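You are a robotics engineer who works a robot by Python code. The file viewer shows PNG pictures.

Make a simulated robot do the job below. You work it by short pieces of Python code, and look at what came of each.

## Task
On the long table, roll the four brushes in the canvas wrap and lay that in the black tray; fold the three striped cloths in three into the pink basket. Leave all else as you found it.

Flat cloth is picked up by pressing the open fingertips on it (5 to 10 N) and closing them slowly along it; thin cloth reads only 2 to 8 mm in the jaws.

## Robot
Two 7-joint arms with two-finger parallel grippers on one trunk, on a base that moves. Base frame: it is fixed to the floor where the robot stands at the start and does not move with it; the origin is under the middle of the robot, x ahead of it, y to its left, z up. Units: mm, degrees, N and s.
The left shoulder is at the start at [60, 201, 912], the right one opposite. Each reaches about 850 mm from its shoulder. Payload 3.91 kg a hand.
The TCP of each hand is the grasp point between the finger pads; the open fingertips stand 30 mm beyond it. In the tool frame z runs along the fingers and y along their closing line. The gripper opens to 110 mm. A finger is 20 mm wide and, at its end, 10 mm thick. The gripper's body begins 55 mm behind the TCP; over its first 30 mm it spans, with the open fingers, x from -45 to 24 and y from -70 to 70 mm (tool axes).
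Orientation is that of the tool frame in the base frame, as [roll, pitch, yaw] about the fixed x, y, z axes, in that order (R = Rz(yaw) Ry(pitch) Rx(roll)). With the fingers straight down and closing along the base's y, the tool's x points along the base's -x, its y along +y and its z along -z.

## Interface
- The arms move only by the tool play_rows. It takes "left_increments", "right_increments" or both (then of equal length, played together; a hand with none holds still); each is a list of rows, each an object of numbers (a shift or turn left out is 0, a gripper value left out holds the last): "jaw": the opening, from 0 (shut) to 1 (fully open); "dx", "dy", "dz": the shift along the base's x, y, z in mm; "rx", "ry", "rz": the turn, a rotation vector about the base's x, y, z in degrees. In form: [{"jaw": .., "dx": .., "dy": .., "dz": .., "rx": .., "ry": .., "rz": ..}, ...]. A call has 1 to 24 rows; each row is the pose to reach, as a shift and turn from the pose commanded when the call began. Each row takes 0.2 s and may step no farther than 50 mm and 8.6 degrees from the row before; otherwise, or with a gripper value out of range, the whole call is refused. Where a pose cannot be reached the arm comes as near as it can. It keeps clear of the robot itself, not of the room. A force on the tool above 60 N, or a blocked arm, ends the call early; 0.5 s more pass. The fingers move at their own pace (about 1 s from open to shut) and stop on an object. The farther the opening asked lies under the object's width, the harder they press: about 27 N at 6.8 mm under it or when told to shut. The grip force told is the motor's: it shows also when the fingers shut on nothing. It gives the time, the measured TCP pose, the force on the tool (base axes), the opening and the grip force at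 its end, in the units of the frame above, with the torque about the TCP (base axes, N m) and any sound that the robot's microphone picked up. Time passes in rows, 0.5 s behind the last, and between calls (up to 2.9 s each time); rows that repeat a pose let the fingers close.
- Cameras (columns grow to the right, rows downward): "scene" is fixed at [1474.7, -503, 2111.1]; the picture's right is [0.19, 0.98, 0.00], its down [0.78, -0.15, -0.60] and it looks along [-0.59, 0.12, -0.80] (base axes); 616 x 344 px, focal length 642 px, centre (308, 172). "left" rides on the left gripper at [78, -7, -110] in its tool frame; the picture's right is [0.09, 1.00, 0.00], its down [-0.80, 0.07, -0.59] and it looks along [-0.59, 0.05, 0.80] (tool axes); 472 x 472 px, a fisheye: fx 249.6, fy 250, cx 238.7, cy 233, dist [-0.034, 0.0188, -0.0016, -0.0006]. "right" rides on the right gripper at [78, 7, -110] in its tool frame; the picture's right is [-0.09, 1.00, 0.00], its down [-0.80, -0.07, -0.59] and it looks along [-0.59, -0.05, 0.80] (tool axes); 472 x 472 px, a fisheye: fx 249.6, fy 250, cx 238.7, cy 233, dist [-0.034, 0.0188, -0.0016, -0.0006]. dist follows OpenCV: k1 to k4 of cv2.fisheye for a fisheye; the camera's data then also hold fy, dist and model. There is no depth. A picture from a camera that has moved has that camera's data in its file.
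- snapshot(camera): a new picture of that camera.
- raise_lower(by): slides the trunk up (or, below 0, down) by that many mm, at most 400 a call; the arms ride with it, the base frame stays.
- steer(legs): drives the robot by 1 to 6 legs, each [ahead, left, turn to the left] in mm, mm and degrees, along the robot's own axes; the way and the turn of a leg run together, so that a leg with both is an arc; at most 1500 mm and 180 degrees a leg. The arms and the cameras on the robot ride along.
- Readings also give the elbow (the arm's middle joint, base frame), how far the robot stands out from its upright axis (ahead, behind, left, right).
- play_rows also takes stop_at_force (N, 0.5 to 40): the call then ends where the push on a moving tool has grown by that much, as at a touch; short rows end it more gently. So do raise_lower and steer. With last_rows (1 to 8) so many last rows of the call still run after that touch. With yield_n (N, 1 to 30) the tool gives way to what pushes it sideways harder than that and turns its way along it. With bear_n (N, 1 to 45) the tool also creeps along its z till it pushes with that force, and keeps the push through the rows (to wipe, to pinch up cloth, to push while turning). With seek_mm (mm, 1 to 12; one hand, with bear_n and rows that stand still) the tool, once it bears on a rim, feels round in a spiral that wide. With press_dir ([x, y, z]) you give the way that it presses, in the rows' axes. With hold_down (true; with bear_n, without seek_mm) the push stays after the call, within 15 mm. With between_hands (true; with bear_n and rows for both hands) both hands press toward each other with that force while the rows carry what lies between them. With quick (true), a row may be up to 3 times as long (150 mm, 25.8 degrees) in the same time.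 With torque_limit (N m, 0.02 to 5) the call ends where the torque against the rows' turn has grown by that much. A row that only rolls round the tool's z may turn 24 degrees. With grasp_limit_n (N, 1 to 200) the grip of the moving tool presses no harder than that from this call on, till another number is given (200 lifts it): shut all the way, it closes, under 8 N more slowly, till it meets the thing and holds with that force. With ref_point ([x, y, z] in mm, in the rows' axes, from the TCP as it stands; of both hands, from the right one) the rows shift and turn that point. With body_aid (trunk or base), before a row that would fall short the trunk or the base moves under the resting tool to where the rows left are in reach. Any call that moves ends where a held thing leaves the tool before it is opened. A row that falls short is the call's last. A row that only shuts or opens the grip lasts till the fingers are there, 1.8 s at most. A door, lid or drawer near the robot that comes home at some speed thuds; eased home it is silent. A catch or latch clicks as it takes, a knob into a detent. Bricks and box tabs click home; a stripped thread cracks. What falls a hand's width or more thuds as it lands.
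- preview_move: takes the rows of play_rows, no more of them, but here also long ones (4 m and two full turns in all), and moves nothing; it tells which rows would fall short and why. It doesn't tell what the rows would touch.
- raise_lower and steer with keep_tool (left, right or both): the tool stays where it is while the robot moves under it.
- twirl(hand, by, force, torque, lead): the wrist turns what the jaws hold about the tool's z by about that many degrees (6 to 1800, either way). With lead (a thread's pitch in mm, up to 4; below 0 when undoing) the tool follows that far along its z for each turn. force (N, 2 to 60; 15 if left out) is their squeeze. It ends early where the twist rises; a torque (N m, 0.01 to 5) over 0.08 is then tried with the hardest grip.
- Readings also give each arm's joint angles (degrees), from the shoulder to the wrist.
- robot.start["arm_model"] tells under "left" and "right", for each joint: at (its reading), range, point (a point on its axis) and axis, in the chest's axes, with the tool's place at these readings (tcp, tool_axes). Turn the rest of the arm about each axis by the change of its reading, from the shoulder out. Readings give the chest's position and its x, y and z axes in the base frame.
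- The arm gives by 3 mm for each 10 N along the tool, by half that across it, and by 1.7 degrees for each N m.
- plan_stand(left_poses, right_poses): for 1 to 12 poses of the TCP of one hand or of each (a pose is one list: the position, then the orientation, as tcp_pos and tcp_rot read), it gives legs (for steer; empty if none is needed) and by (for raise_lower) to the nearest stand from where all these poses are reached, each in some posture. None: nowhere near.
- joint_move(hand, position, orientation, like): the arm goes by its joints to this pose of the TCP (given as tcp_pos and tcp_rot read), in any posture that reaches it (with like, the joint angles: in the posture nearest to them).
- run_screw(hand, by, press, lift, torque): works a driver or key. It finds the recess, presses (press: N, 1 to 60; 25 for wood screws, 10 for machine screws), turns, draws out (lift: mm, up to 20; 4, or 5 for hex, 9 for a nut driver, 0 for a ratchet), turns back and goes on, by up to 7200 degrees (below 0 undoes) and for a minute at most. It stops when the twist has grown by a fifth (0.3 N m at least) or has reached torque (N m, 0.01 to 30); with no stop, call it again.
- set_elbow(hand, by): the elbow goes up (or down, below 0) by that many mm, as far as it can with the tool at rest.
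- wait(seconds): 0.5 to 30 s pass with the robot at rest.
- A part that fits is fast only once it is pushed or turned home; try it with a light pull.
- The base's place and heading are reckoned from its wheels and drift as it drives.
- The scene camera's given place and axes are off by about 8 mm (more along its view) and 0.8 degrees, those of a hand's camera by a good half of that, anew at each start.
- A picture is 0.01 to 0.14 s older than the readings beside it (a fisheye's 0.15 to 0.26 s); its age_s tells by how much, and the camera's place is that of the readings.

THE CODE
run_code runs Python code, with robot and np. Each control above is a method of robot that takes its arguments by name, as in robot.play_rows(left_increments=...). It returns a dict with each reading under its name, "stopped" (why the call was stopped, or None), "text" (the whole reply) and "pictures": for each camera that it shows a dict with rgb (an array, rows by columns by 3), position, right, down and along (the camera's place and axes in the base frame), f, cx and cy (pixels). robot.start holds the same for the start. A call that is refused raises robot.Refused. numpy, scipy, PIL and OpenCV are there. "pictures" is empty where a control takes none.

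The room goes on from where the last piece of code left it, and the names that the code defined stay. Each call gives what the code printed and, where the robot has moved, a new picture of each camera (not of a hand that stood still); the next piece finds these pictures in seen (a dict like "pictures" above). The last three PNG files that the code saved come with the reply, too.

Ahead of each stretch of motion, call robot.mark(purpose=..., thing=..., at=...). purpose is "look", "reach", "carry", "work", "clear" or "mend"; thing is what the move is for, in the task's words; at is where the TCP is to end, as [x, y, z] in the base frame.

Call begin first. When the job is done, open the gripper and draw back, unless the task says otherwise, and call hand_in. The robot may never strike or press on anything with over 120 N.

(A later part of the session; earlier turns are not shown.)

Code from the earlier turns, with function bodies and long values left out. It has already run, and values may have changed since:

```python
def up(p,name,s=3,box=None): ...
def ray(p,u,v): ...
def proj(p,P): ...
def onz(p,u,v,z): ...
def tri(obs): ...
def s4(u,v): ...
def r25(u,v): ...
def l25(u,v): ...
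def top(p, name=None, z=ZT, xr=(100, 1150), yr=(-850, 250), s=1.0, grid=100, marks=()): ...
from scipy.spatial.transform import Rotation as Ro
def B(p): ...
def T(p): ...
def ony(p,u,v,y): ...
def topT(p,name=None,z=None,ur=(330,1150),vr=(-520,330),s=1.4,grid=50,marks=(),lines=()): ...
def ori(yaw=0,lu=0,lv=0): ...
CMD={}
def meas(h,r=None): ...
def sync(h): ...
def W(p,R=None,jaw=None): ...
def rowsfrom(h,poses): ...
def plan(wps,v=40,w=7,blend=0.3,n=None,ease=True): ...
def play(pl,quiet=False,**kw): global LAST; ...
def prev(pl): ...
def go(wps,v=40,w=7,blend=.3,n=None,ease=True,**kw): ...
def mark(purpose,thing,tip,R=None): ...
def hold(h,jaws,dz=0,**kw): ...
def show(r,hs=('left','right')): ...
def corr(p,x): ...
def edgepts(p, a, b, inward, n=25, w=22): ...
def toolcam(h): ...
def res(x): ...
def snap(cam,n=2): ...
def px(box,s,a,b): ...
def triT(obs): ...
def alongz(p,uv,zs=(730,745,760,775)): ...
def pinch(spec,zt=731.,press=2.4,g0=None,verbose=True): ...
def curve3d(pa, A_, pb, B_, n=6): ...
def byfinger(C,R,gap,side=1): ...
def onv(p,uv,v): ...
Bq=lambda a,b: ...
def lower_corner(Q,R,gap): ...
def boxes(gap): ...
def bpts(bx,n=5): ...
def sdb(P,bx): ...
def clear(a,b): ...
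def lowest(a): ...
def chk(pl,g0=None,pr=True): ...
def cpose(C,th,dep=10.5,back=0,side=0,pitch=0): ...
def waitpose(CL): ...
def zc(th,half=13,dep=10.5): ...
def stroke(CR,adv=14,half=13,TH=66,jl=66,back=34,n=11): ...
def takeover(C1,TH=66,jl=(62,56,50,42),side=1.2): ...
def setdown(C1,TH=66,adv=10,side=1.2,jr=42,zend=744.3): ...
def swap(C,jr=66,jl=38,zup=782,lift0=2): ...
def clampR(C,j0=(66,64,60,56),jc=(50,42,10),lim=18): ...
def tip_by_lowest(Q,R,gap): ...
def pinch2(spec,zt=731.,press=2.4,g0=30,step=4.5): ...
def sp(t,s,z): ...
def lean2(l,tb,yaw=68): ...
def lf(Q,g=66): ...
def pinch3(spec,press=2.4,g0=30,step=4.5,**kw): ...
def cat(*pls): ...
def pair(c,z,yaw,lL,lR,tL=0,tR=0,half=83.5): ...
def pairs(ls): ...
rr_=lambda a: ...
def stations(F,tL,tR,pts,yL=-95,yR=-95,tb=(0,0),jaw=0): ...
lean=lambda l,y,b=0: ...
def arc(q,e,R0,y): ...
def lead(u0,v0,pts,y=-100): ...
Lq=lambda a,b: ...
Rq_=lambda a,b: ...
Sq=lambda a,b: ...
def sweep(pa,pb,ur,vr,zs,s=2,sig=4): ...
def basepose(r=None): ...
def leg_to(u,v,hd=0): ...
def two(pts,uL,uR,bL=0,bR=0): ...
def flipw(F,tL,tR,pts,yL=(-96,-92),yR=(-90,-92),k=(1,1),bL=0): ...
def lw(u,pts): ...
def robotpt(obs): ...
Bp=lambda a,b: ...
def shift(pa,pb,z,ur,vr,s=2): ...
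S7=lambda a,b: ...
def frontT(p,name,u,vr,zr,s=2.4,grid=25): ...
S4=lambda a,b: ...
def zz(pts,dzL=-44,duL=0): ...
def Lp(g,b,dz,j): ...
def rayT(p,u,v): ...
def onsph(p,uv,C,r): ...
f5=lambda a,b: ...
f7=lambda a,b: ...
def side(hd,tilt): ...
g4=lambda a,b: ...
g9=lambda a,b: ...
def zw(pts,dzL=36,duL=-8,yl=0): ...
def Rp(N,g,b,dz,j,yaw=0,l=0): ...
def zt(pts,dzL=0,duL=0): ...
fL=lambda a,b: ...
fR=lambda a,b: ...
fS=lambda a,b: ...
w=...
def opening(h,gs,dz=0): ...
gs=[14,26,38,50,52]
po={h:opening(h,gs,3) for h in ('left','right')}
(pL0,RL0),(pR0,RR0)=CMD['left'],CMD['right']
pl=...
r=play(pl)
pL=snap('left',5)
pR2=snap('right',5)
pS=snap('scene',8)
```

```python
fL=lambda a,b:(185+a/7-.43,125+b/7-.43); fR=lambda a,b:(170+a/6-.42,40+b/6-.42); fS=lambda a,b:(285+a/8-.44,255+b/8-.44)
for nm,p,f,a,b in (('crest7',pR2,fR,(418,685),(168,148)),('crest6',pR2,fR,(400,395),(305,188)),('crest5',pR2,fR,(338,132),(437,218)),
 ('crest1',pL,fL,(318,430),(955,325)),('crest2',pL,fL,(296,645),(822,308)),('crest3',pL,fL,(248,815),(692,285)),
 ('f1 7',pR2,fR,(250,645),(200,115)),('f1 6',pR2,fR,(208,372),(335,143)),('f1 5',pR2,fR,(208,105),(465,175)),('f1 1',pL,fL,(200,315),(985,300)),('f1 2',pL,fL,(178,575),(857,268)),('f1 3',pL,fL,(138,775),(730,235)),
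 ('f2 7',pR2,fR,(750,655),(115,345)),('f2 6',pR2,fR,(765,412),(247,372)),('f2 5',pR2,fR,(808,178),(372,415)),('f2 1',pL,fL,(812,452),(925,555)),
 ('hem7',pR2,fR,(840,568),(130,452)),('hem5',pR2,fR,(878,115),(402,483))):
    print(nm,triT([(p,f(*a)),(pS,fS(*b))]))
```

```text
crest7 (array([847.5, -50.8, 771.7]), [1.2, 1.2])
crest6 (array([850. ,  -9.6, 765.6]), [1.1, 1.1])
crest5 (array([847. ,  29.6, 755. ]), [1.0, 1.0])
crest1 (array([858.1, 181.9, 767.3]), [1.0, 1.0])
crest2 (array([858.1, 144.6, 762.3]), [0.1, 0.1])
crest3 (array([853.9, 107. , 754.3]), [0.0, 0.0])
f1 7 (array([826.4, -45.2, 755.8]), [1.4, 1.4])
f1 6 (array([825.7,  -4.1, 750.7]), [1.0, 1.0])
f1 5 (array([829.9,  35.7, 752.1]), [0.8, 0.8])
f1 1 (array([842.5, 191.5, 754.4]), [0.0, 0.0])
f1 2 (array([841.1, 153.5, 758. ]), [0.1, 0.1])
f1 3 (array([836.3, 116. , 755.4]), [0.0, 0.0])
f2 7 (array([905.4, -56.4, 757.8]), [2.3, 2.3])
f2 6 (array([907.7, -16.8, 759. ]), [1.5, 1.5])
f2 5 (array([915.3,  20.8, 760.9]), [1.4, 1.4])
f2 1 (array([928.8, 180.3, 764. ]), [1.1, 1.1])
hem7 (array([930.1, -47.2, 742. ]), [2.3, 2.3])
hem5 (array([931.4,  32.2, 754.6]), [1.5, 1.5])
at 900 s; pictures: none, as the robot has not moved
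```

```python
def Nf(u,z,v,g,b):
    y=np.array([np.cos(np.radians(b)),0,np.sin(np.radians(b))]); return W(np.array([u,v,z])+(10+g/2)*y,lean(0,-90,b),g)
w={'right':[Nf(826,790,-14,42,17),Nf(830,758,-13,42,19),Nf(848,753,-13,42,22),Nf(874,749.5,-13,42,27)],
   'left':[Nf(835,790,165,50,14),Nf(839,761,164,50,16),Nf(857,756,164,50,18),Nf(883,751.5,164,50,20)]}
pl=plan(w,v=12,w=4,blend=.2)
o=chk(pl,pr=False); print(o.min(0),len(pl['left'])); r=prev(pl)
if 'every row' in r['text'] and o[:,0].min()>8:
    mark('mend','teal striped cloth',w['right'][-1][0],w['right'][-1][1])
    r=play(pl)
    pL=snap('left',2);pR2=snap('right',2);pS=snap('scene',4)
    topT(pS,'a.png',z=755,ur=(780,980),vr=(-100,260),s=3,grid=20)
    up(pL,'b.png',4,(110,70,360,280)); up(pR2,'c.png',3,(60,0,380,280))
```

```text
[ 32.  751.5 749.5] 13
preview 13 rows: every row is in reach
L tip [915.4 163.3 763.4] lean [-19.7  -0.2] F [ 0.9 -0.3  0.8] gap 50.6 g 0.0 j [19, 81, 38, 42, -70, 51, -71]
R tip [901.9 -13.2 763.5] lean [-26.7   0.3] F [ 0.2 -0.2 -0.7] gap 41.6 g 0.1 j [-21, 94, 1, 30, -42, 44, 134]
  | stops so far: 1
at 903 s; pictures: scene, right, left, a.png, b.png, c.png
```

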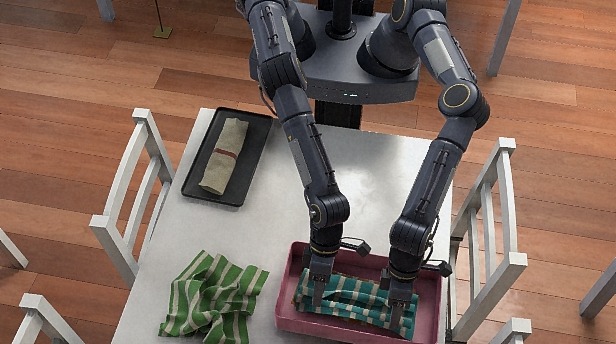

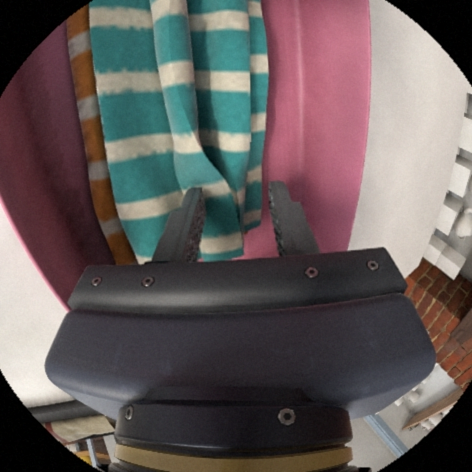

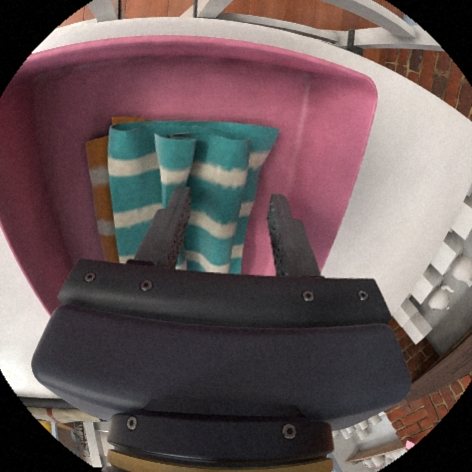

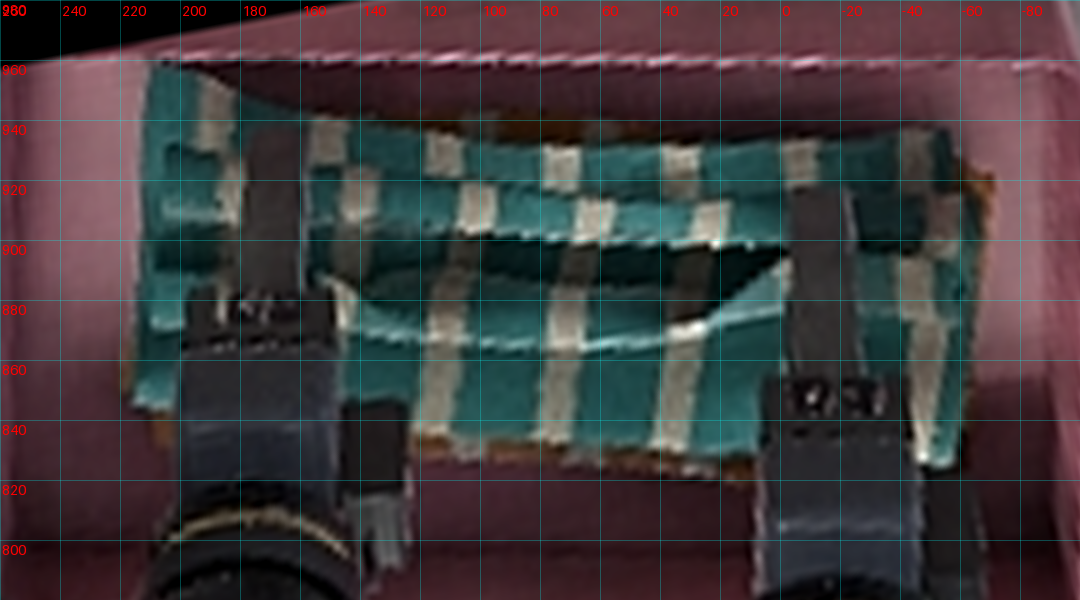

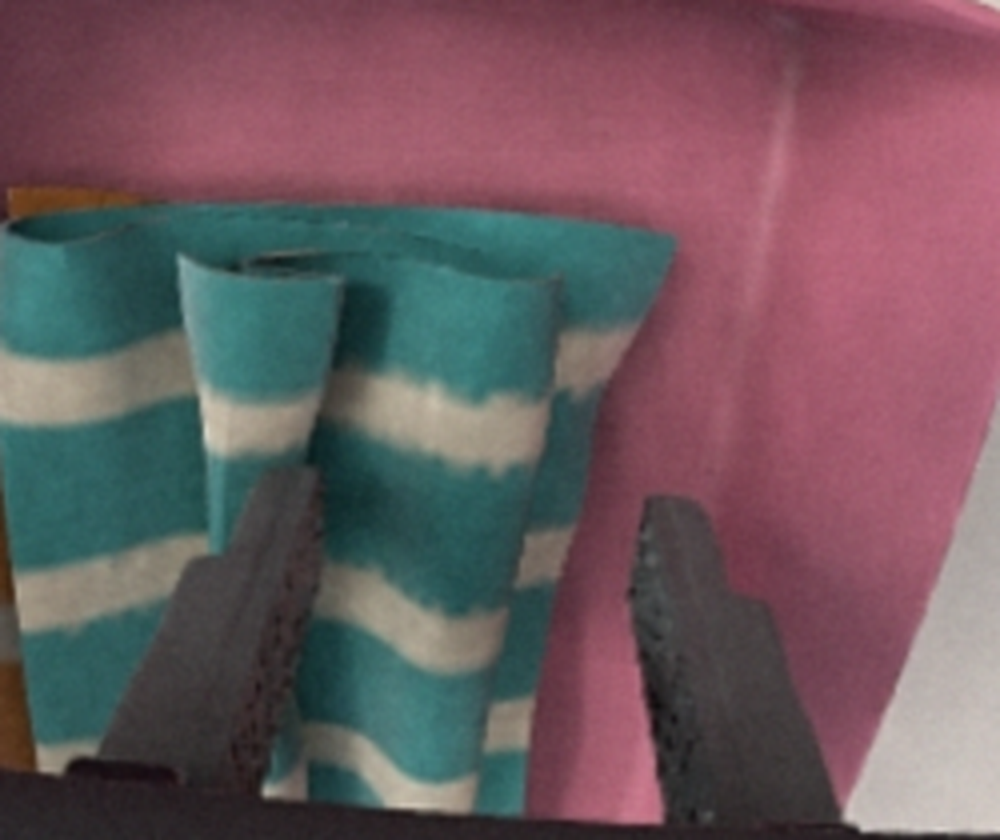

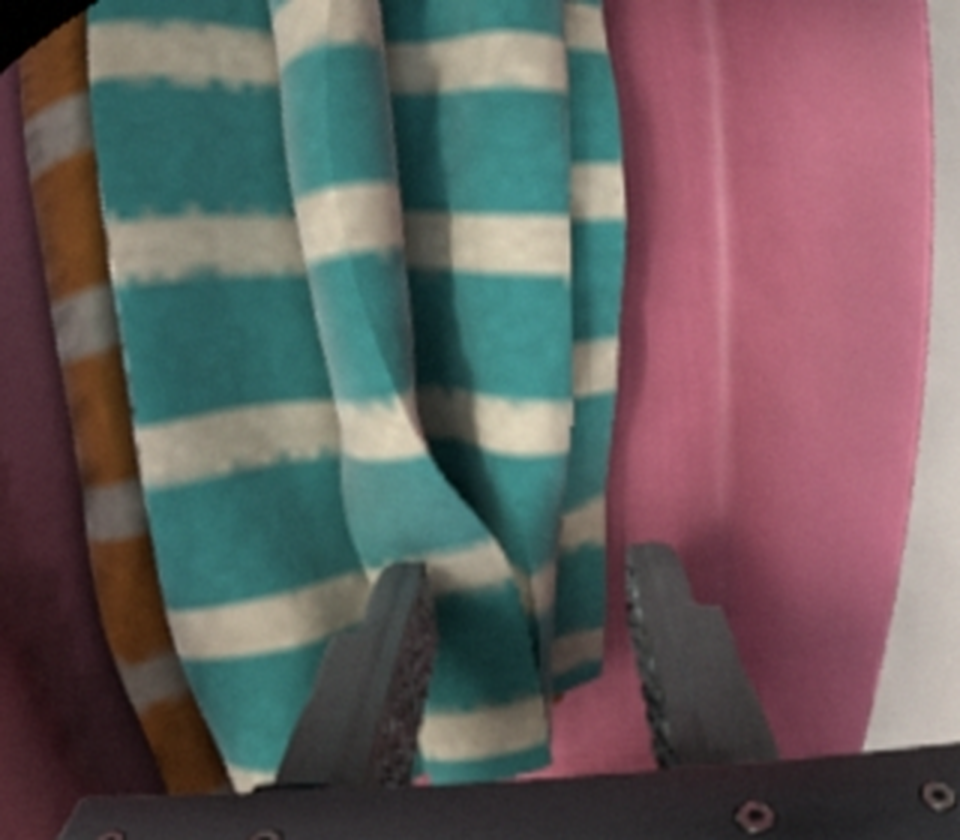

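```python
w={'right':[Nf(873,747,-13,42,26.5),Nf(850,746,-16,42,22),Nf(830,746.5,-18,42,18)],
   'left':[Nf(882,749,164,50,19.5),Nf(861,747.5,166,50,17),Nf(843,748,168,50,14)]}
pl=plan(w,v=8,w=3,blend=.2)
r=prev(pl)
if 'every row' in r['text']:
    mark('mend','teal striped cloth',w['right'][-1][0],w['right'][-1][1])
    r=play(pl)
    pL=snap('left',2);pR2=snap('right',2);pS=snap('scene',4)
    topT(pS,'a.png',z=755,ur=(780,980),vr=(-100,260),s=3,grid=20)
    up(pL,'b.png',4,(130,70,380,280)); up(pR2,'c.png',3,(100,0,420,280))
```

```text
preview 8 rows: every row is in reach
L tip [876.6 168.3 756.1] lean [-13.9   0.2] F [ 1.  -0.1  0.3] gap 50.6 g 0.2 j [21, 78, 37, 49, -68, 54, -69]
R tip [860.6 -18.5 756.1] lean [-18.    0.1] F [ 0.4  0.1 -0.6] gap 41.6 g 0.0 j [-19, 90, 6, 36, -42, 49, 132]
  | stops so far: 1
at 906 s; pictures: scene, right, left, a.png, b.png, c.png
```

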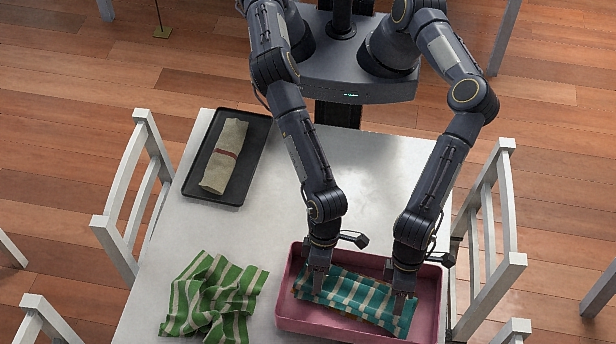

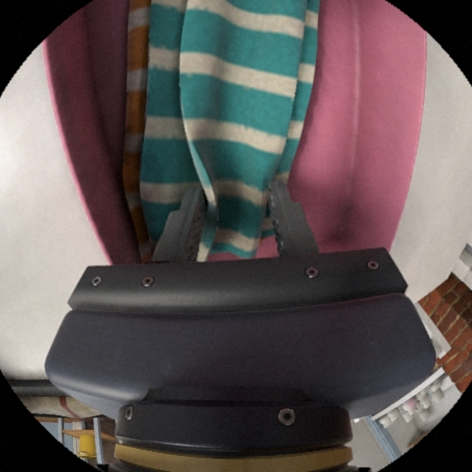

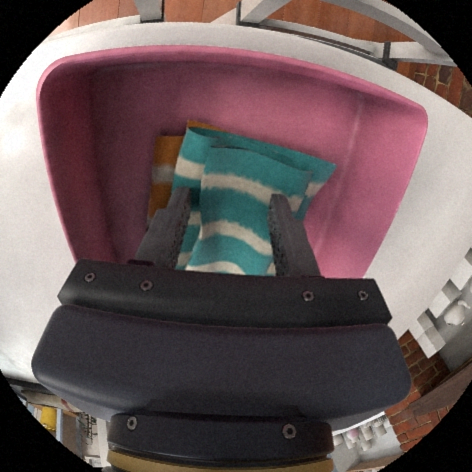

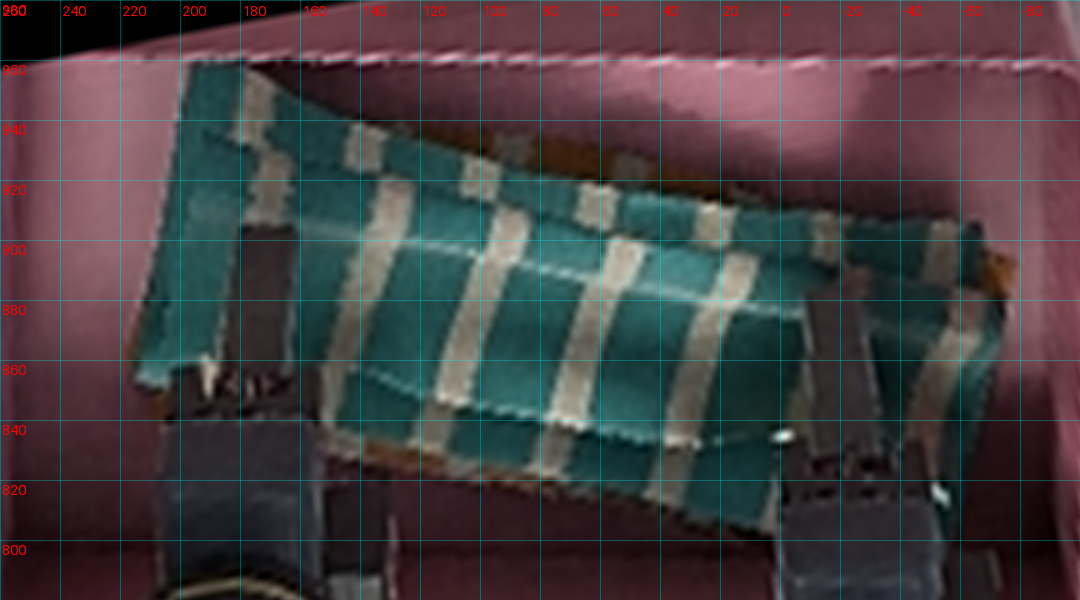

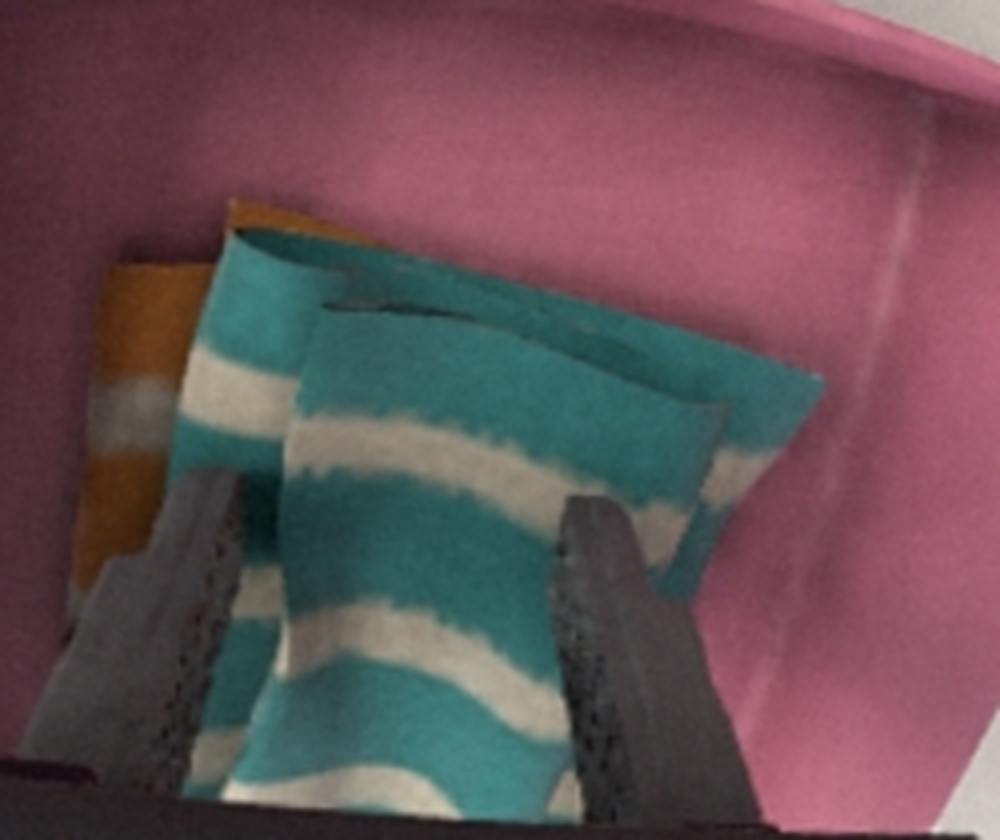

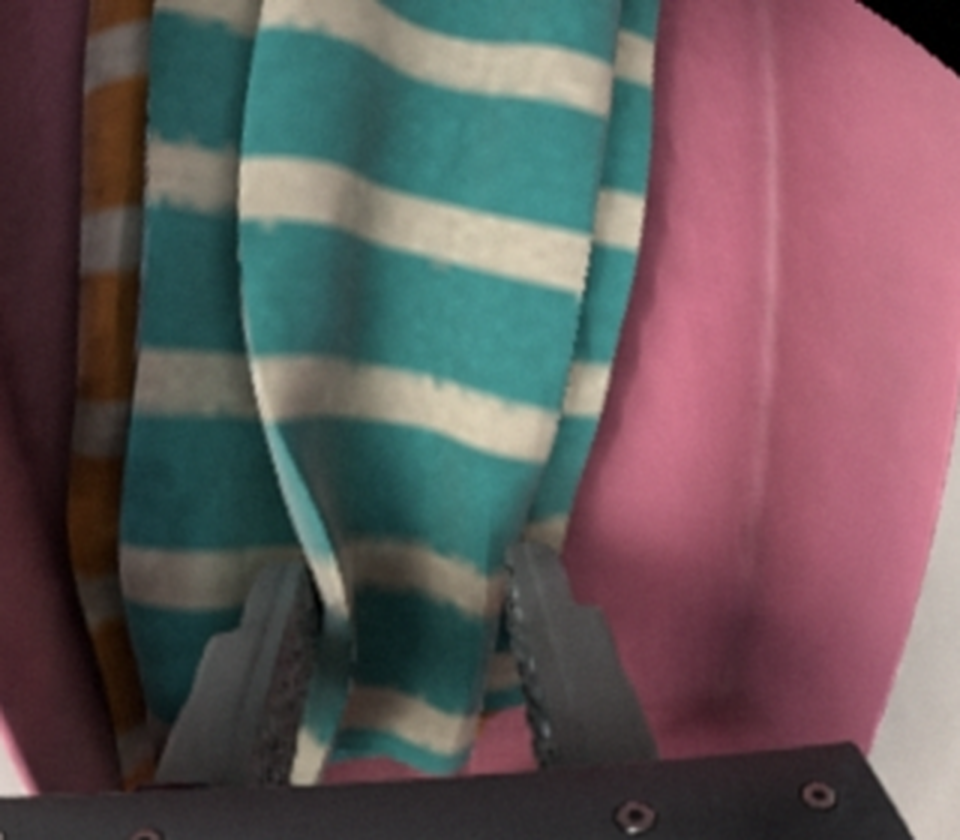

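```python
w={'right':[Nf(842,746,-17,42,20),Nf(856,746,-15,42,23),Nf(853,757,-15,42,22),Nf(835,815,-20,42,16)],
   'left':[Nf(842,755,168,50,14),Nf(840,765,168,50,14),Nf(838,777,168,50,14),Nf(825,815,165,50,12)]}
pl=plan(w,v=11,w=3.5,blend=.15)
o=chk(pl,pr=False); print(o.min(0),len(pl['left'])); r=prev(pl)
if 'every row' in r['text']:
    mark('mend','teal striped cloth',w['right'][-1][0],w['right'][-1][1])
    r=play(pl)
    pL=snap('left',2);pR2=snap('right',2);pS=snap('scene',4)
    topT(pS,'a.png',z=755,ur=(780,980),vr=(-100,260),s=3,grid=20)
    up(pL,'b.png',4,(130,70,380,280)); up(pR2,'c.png',3,(100,0,420,280))
```

```text
[ 38.00496087 751.19024037 745.99696833] 11
preview 11 rows: every row is in reach
L tip [858.7 165.2 821.7] lean [-12.  -0.] F [0.4 0.5 0.3] gap 50.6 g 0.0 j [22, 70, 40, 56, -66, 61, -67]
R tip [865.2 -20.3 823.6] lean [-15.8   0.3] F [ 0.4  0.3 -0.4] gap 41.6 g 0.1 j [-20, 85, 8, 34, -39, 58, 128]
  | stops so far: 1
at 908 s; pictures: scene, right, left, a.png, b.png, c.png
```

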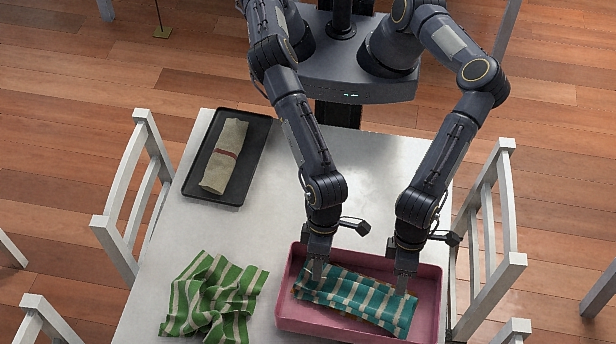

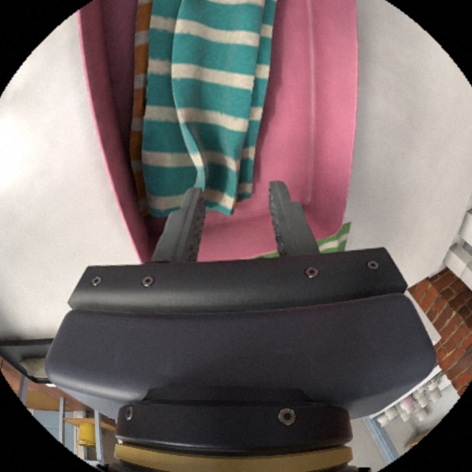

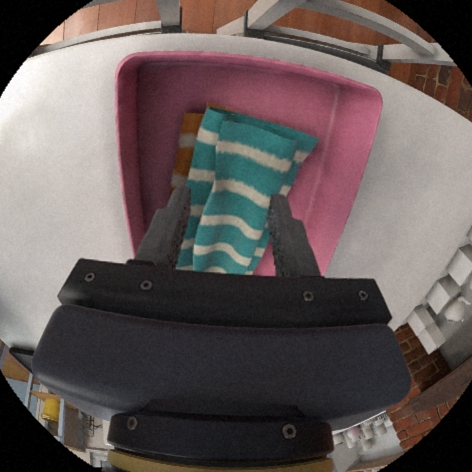

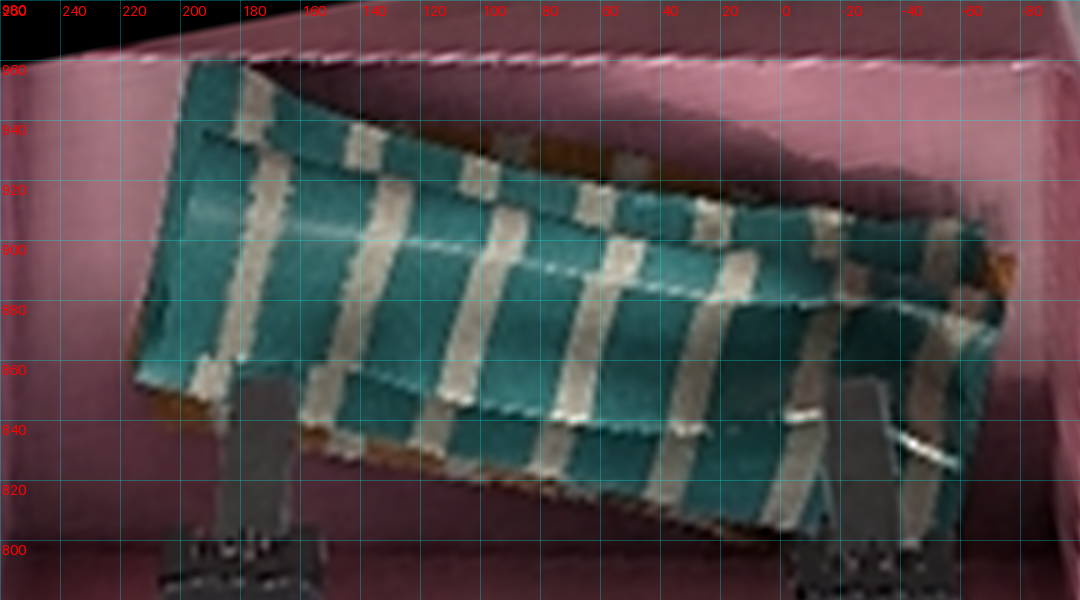

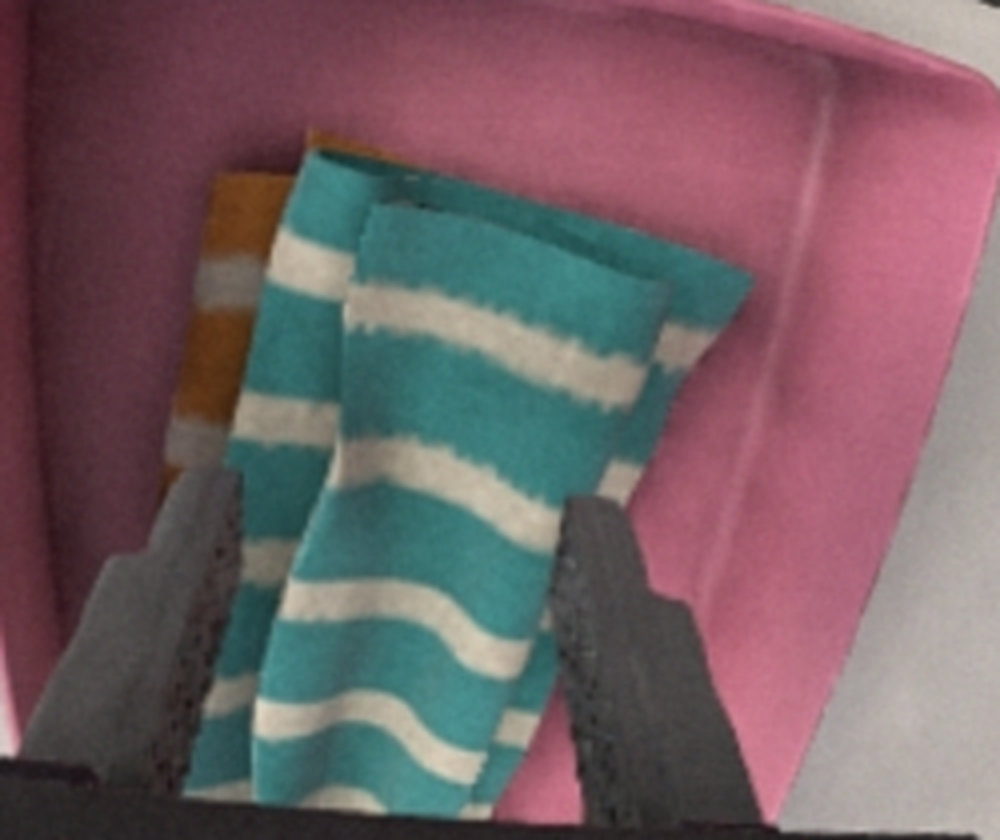

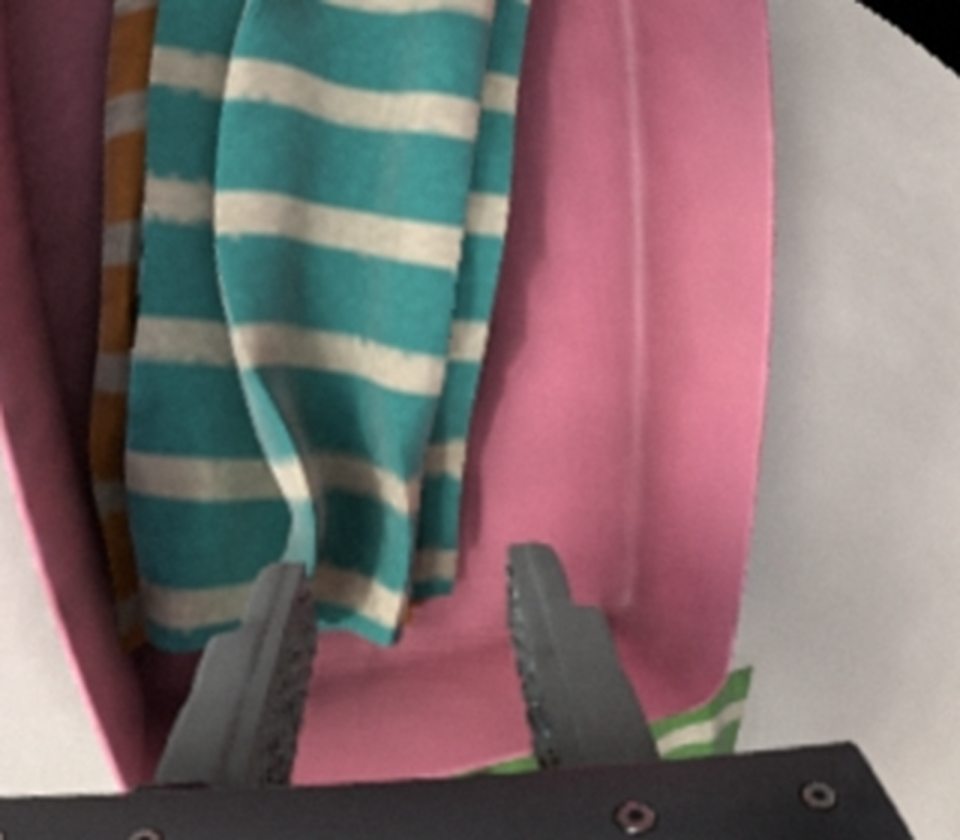

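```python
pL=snap('left',5);pR2=snap('right',5);pS=snap('scene',8)
up(pL,'a.png',7,(175,95,325,240)); up(pR2,'b.png',6,(125,80,285,230)); up(pS,'c.png',8,(285,250,430,344))
print(T(pL['position']).round(),T(pR2['position']).round())
```

```text
[828. 246. 961.] [832.  54. 964.]
at 908 s; pictures: a.png, b.png, c.png
```

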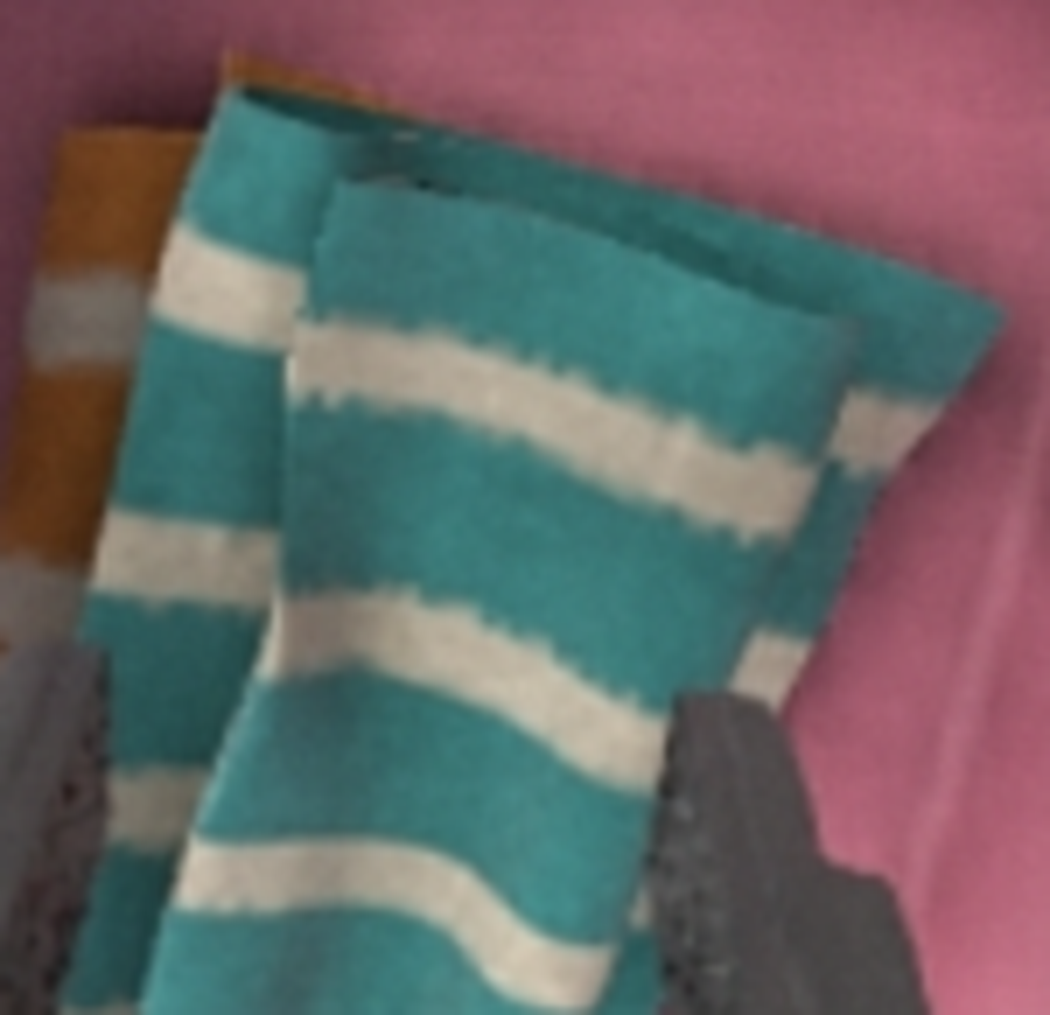

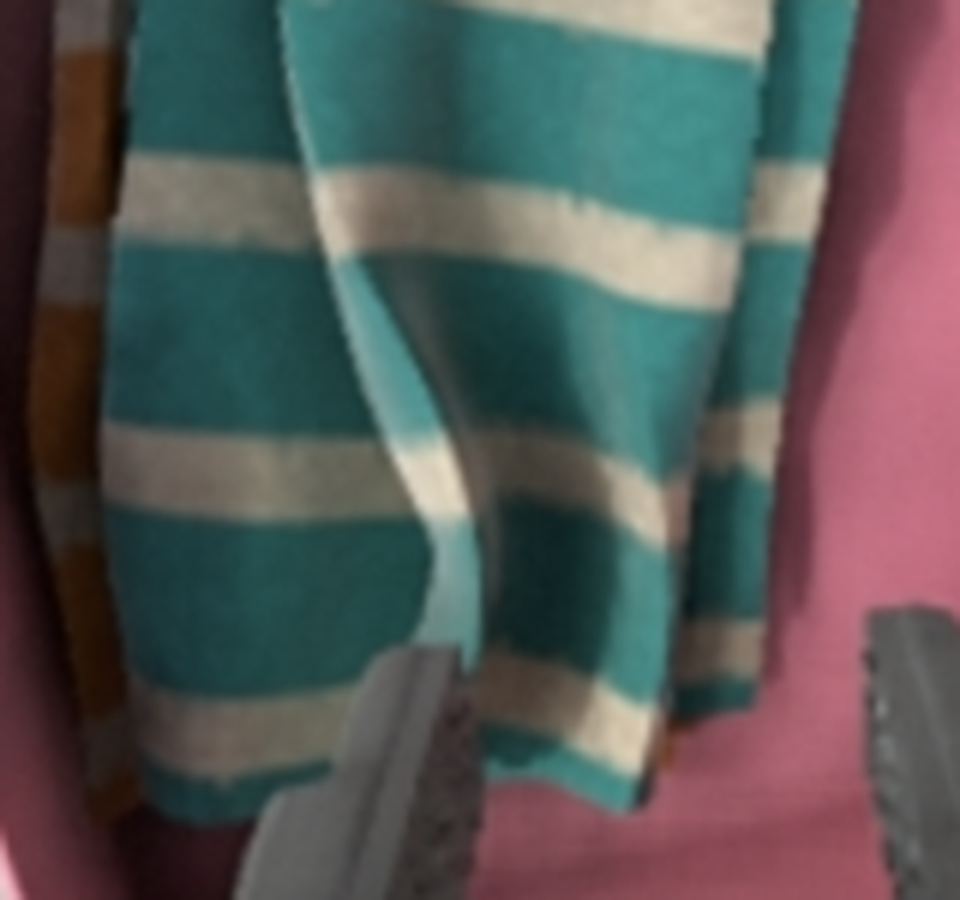

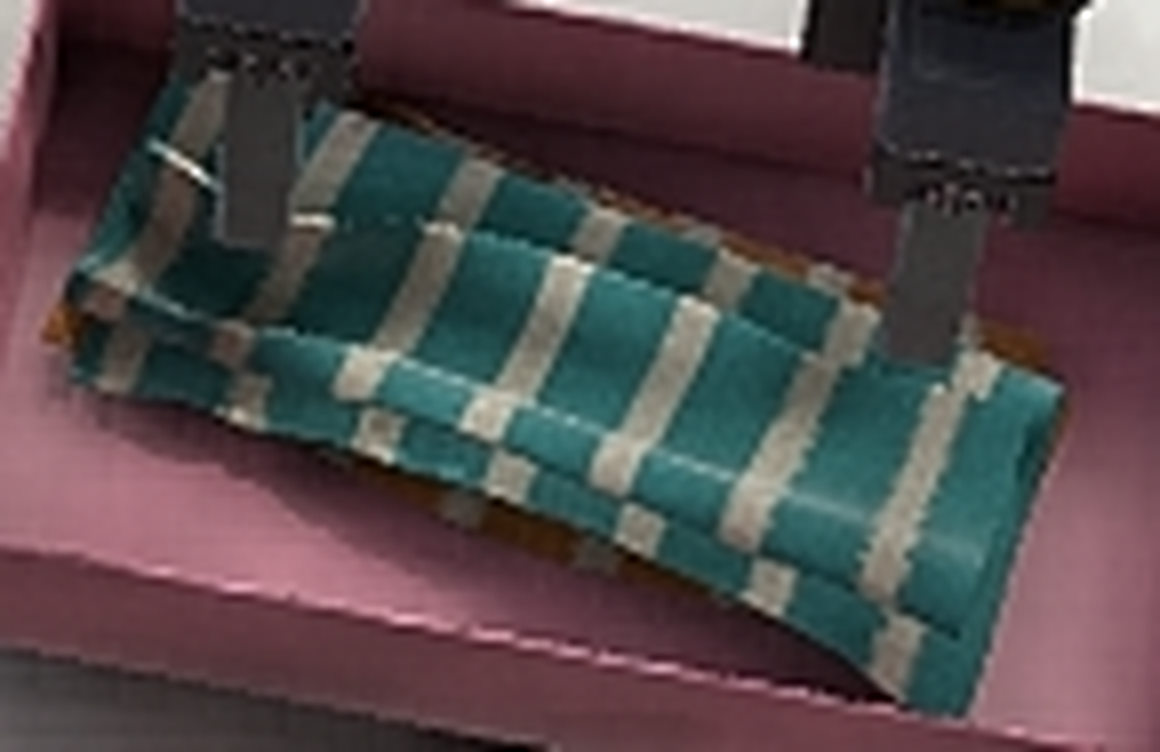

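```python
fL=lambda a,b:(175+a/7-.43,95+b/7-.43); fR=lambda a,b:(125+a/6-.42,80+b/6-.42); fS=lambda a,b:(285+a/8-.44,250+b/8-.44)
def onstripe(p,uv,line):
    o,d=rayT(p,*uv); Ls=np.array([fS(*q) for q in line]); Ls=np.array([np.interp(np.linspace(0,len(Ls)-1,200),range(len(Ls)),Ls[:,k]) for k in (0,1)]).T
    best=None
    for z in np.arange(735,785,.5):
        X=o+d*(z-o[2])/d[2]; e=np.linalg.norm(Ls-proj(pS,B(X)),axis=1).min()
        if best is None or e<best[0]: best=(e,X)
    return best[1].round(0).tolist()
s1=[(950,390),(930,440),(905,510),(888,560),(878,597)]; s7=[(185,165),(165,230),(140,265),(115,280),(103,312)]
print('L top',[onstripe(pL,fL(*q),s1) for q in [(300,365),(380,358),(480,385),(580,425),(680,470),(760,497),(800,500)]])
print('L lay1',[onstripe(pL,fL(*q),[(905,620),(895,670),(888,700)]) for q in [(845,425),(880,432),(915,437)]])
print('L f1',triT([(pL,fL(168,262)),(pS,fS(985,355))]))
print('R top',[onstripe(pR2,fR(*q),s7) for q in [(490,680),(540,683),(580,703),(615,730),(645,745)]])
print('R lay1',[onstripe(pR2,fR(*q),[(135,330),(122,370),(117,390)]) for q in [(690,650),(725,650),(758,648)]])
print('R f1',triT([(pR2,fR(135,735)),(pS,fS(215,75))]))
print('R nose',triT([(pR2,fR(645,748)),(pS,fS(112,285))]),'s6',triT([(pR2,fR(668,520)),(pS,fS(235,335))]))
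print('L nose',triT([(pL,fL(800,502)),(pS,fS(880,585))]))
print('crest6',triT([(pR2,fR(455,480)),(pS,fS(310,220))]))
```

```text
L top [[861.0, 182.0, 756.0], [873.0, 179.0, 744.0], [887.0, 177.0, 745.0], [898.0, 174.0, 754.0], [909.0, 172.0, 764.0], [919.0, 170.0, 767.0], [926.0, 169.0, 764.0]]
L lay1 [[936.0, 177.0, 754.0], [941.0, 177.0, 755.0], [947.0, 176.0, 754.0]]
L f1 (array([844.3, 193. , 748.2]), [0.5, 0.5])
R top [[853.0, -50.0, 752.0], [861.0, -56.0, 746.0], [864.0, -52.0, 764.0], [866.0, -47.0, 782.0], [869.0, -49.0, 784.0]]
R lay1 [[885.0, -52.0, 752.0], [891.0, -53.0, 754.0], [896.0, -53.0, 754.0]]
R f1 (array([796. , -45.2, 750.8]), [0.6, 0.6])
R nose (array([875.1, -62.1, 760.2]), [1.5, 1.5]) s6 (array([883. , -24.9, 757.8]), [2.0, 2.0])
L nose (array([927.7, 168.4, 762.1]), [0.3, 0.3])
crest6 (array([850.6,  -8.1, 773. ]), [1.1, 1.1])
at 908 s; pictures: none, as the robot has not moved
```

```python
def Pf(P,g,b,l=0,yaw=-11.5,j='g'):
    "P: far finger's inner bottom edge"
    R_=Ro.from_euler('z',yaw,degrees=True)*lean(l,-90,b); y=R_.apply([0,1,0]); y=y*np.sign(y[0])
    return (np.array(P,float)-g/2*y,R_,g if j=='g' else j)
e=np.array([np.cos(np.radians(-11.5)),np.sin(np.radians(-11.5)),0]); Z=np.array([0,0,1.])
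FL=np.array([935,171,755.]); FR=np.array([886,-57,751.])
pa=plan({'left':[Pf(FL+30*Z-4*e,30,13.5),Pf(FL,30,13.5)],'right':[Pf(FR+34*Z-3*e,26,9,-10),Pf(FR,26,9,-10)]},v=13,w=4.5,blend=.2)
pc={'left':[Pf(FL-(30-g)*e*.97,g,13.5,j=j) for g,j in ((25,25),(19,19),(13,13),(4,0),(3,0))],
    'right':[Pf(FR-(26-g)*e*.98,g,9,-10,j=j) for g,j in ((22,22),(17.5,17.5),(13,13),(4,0),(3,0))]}
full=cat(pa,pc); o=chk(full,pr=False); print(o.min(0),len(full['left'])); r=prev(full)
if 'every row' in r['text'] and o[:,0].min()>8:
    mark('mend','teal striped cloth',pc['right'][-1][0],pc['right'][-1][1])
    r=play(full,grasp_limit_n=200)
    if min(r['left_finger_gap'],r['right_finger_gap'])>1:
        pl=plan({h:[W(CMD[h][0]+26*Z-8*e,CMD[h][1])] for h in ('left','right')},v=10)
        r=play(pl)
    pL=snap('left',2);pR2=snap('right',2);pS=snap('scene',4)
    up(pS,'a.png',6,(275,235,440,344))
    up(pL,'b.png',4,(130,70,380,280)); up(pR2,'c.png',3,(80,0,400,280))
```

```text
[ 46.2694651  745.66218545 743.65325645] 15
preview 15 rows: every row is in reach
L tip [908.  176.5 754.6] lean [-13.2   3. ] F [0.5 0.1 0.7] gap 3.2 g 2.7 j [18, 85, 41, 30, -64, 60, -94]
R tip [863.4 -52.4 751.1] lean [-10.5  -7.8] F [ 0.6  0.1 -1. ] gap 2.2 g 26.9 j [-11, 89, 11, 33, -32, 53, 128]
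  | stops so far: 1
L tip [899.8 179.1 780.1] lean [-13.2   2.9] F [0.6 0.1 0.4] gap 3.2 g 2.9 j [20, 81, 43, 37, -66, 61, -91]
R tip [855.2 -51.4 776.3] lean [-10.5  -7.8] F [ 0.3  0.2 -0.9] gap 2.2 g 27.0 j [-12, 84, 11, 40, -32, 52, 130]
  | stops so far: 1
at 914 s; pictures: scene, right, left, a.png, b.png, c.png
```

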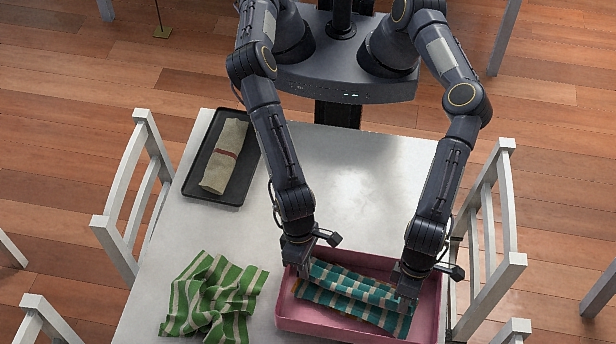

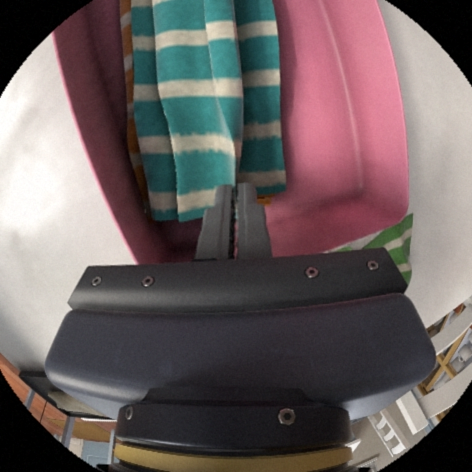

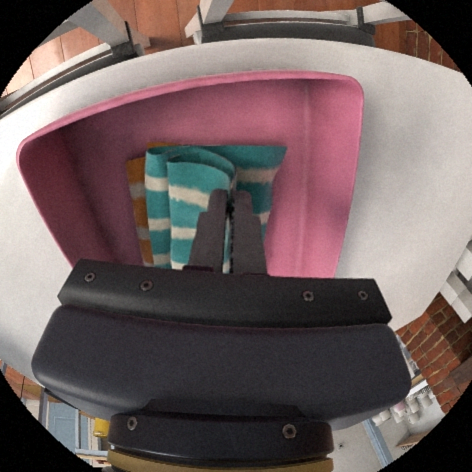

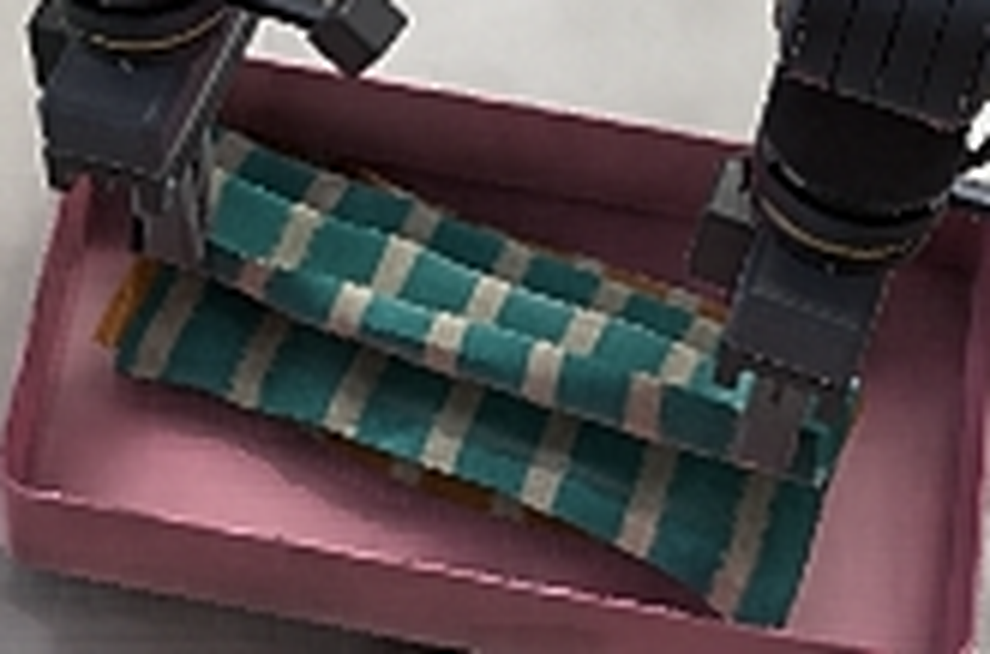

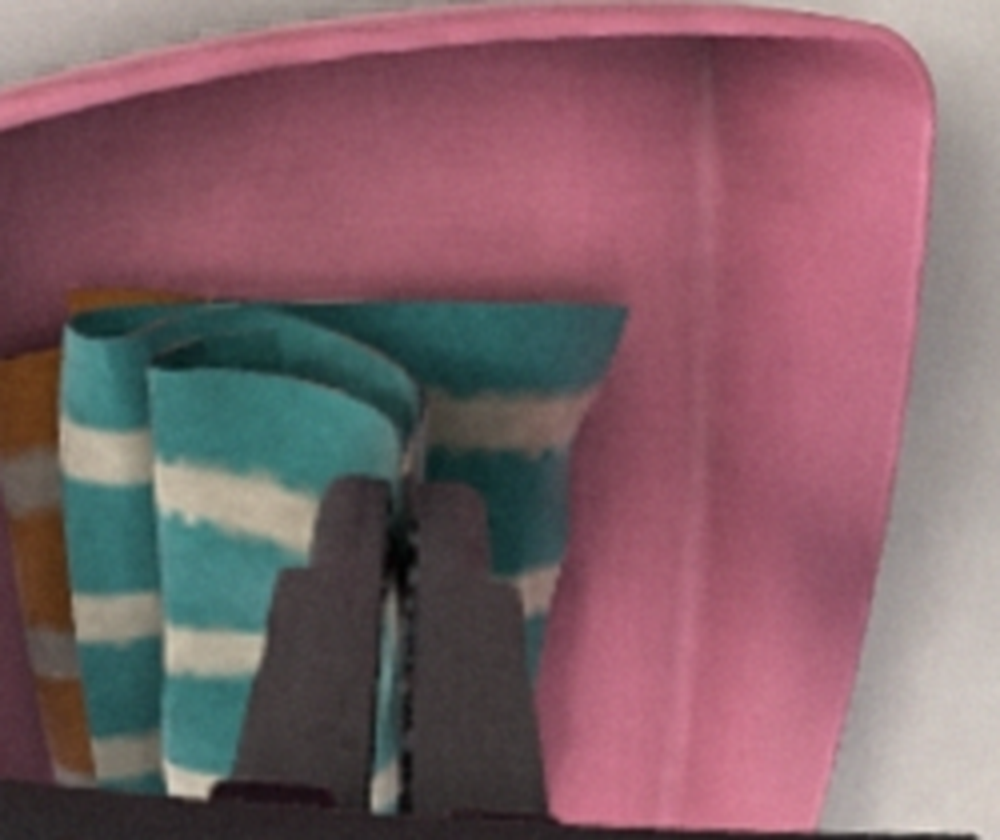

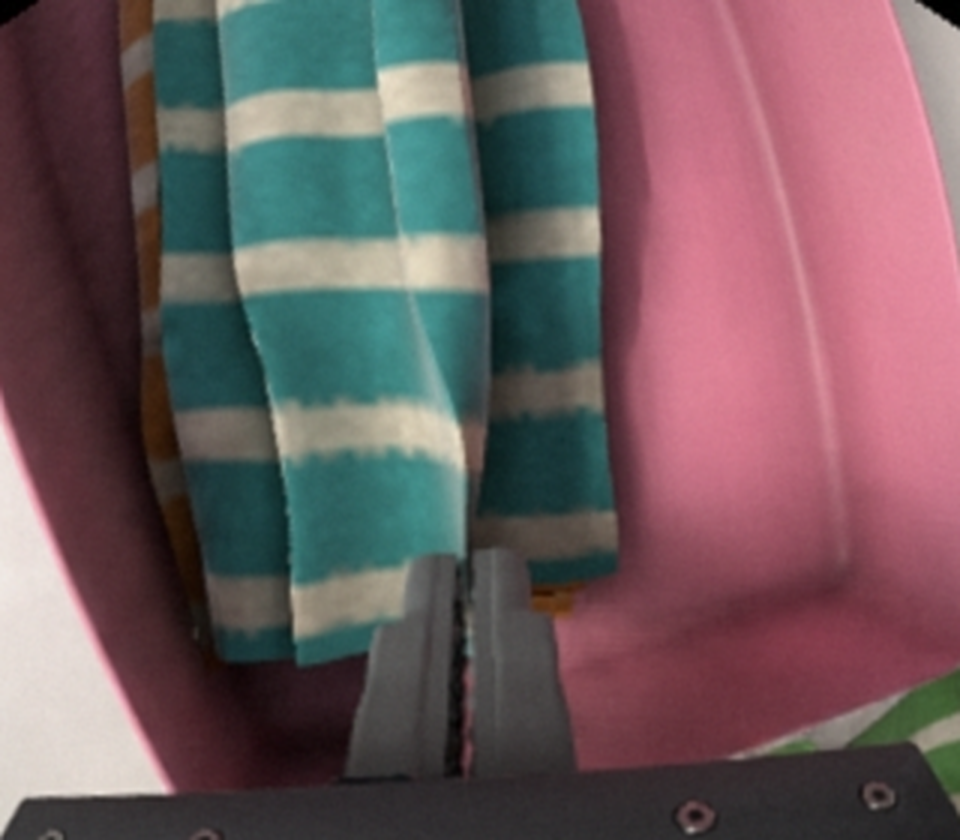

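```python
RLt=Ro.from_euler('z',-11.5,degrees=True)*lean(0,-90,6); RRt=Ro.from_euler('z',-11.5,degrees=True)*lean(-5,-90,5)
pl=plan({'left':[W([882,184,812],Ro.from_euler('z',-11.5,degrees=True)*lean(0,-90,10)),W([858,189,838],RLt)],'right':[W([838,-48,805],Ro.from_euler('z',-11.5,degrees=True)*lean(-7,-90,7)),W([814,-44,830],RRt)]},v=12,w=4,blend=.3)
print([round(np.linalg.norm(a[0]-b[0])) for a,b in zip(pl['left'],pl['right'])]); r=prev(pl)
if 'every row' in r['text']:
    mark('mend','teal striped cloth',(814,-44,830),RRt)
    r=play(pl)
    pL=snap('left',2);pR2=snap('right',2);pS=snap('scene',4)
    up(pS,'a.png',6,(275,225,440,344))
    up(pL,'b.png',4,(130,70,380,280)); up(pR2,'c.png',3,(80,0,400,280))
```

```text
[234, 235, 236, 236, 237, 237, 237, 237]
preview 8 rows: every row is in reach
L tip [858.  189.5 837.5] lean [-6.3  1.4] F [-0.1 -1.4 -0.1] gap 3.2 g 2.6 j [22, 72, 43, 45, -63, 71, -88]
R tip [814.  -44.2 830.3] lean [-5.9 -4. ] F [ 0.6  1.6 -0.8] gap 2.2 g 27.2 j [-15, 76, 12, 48, -34, 60, 137]
  | stops so far: 1
at 916 s; pictures: scene, right, left, a.png, b.png, c.png
```

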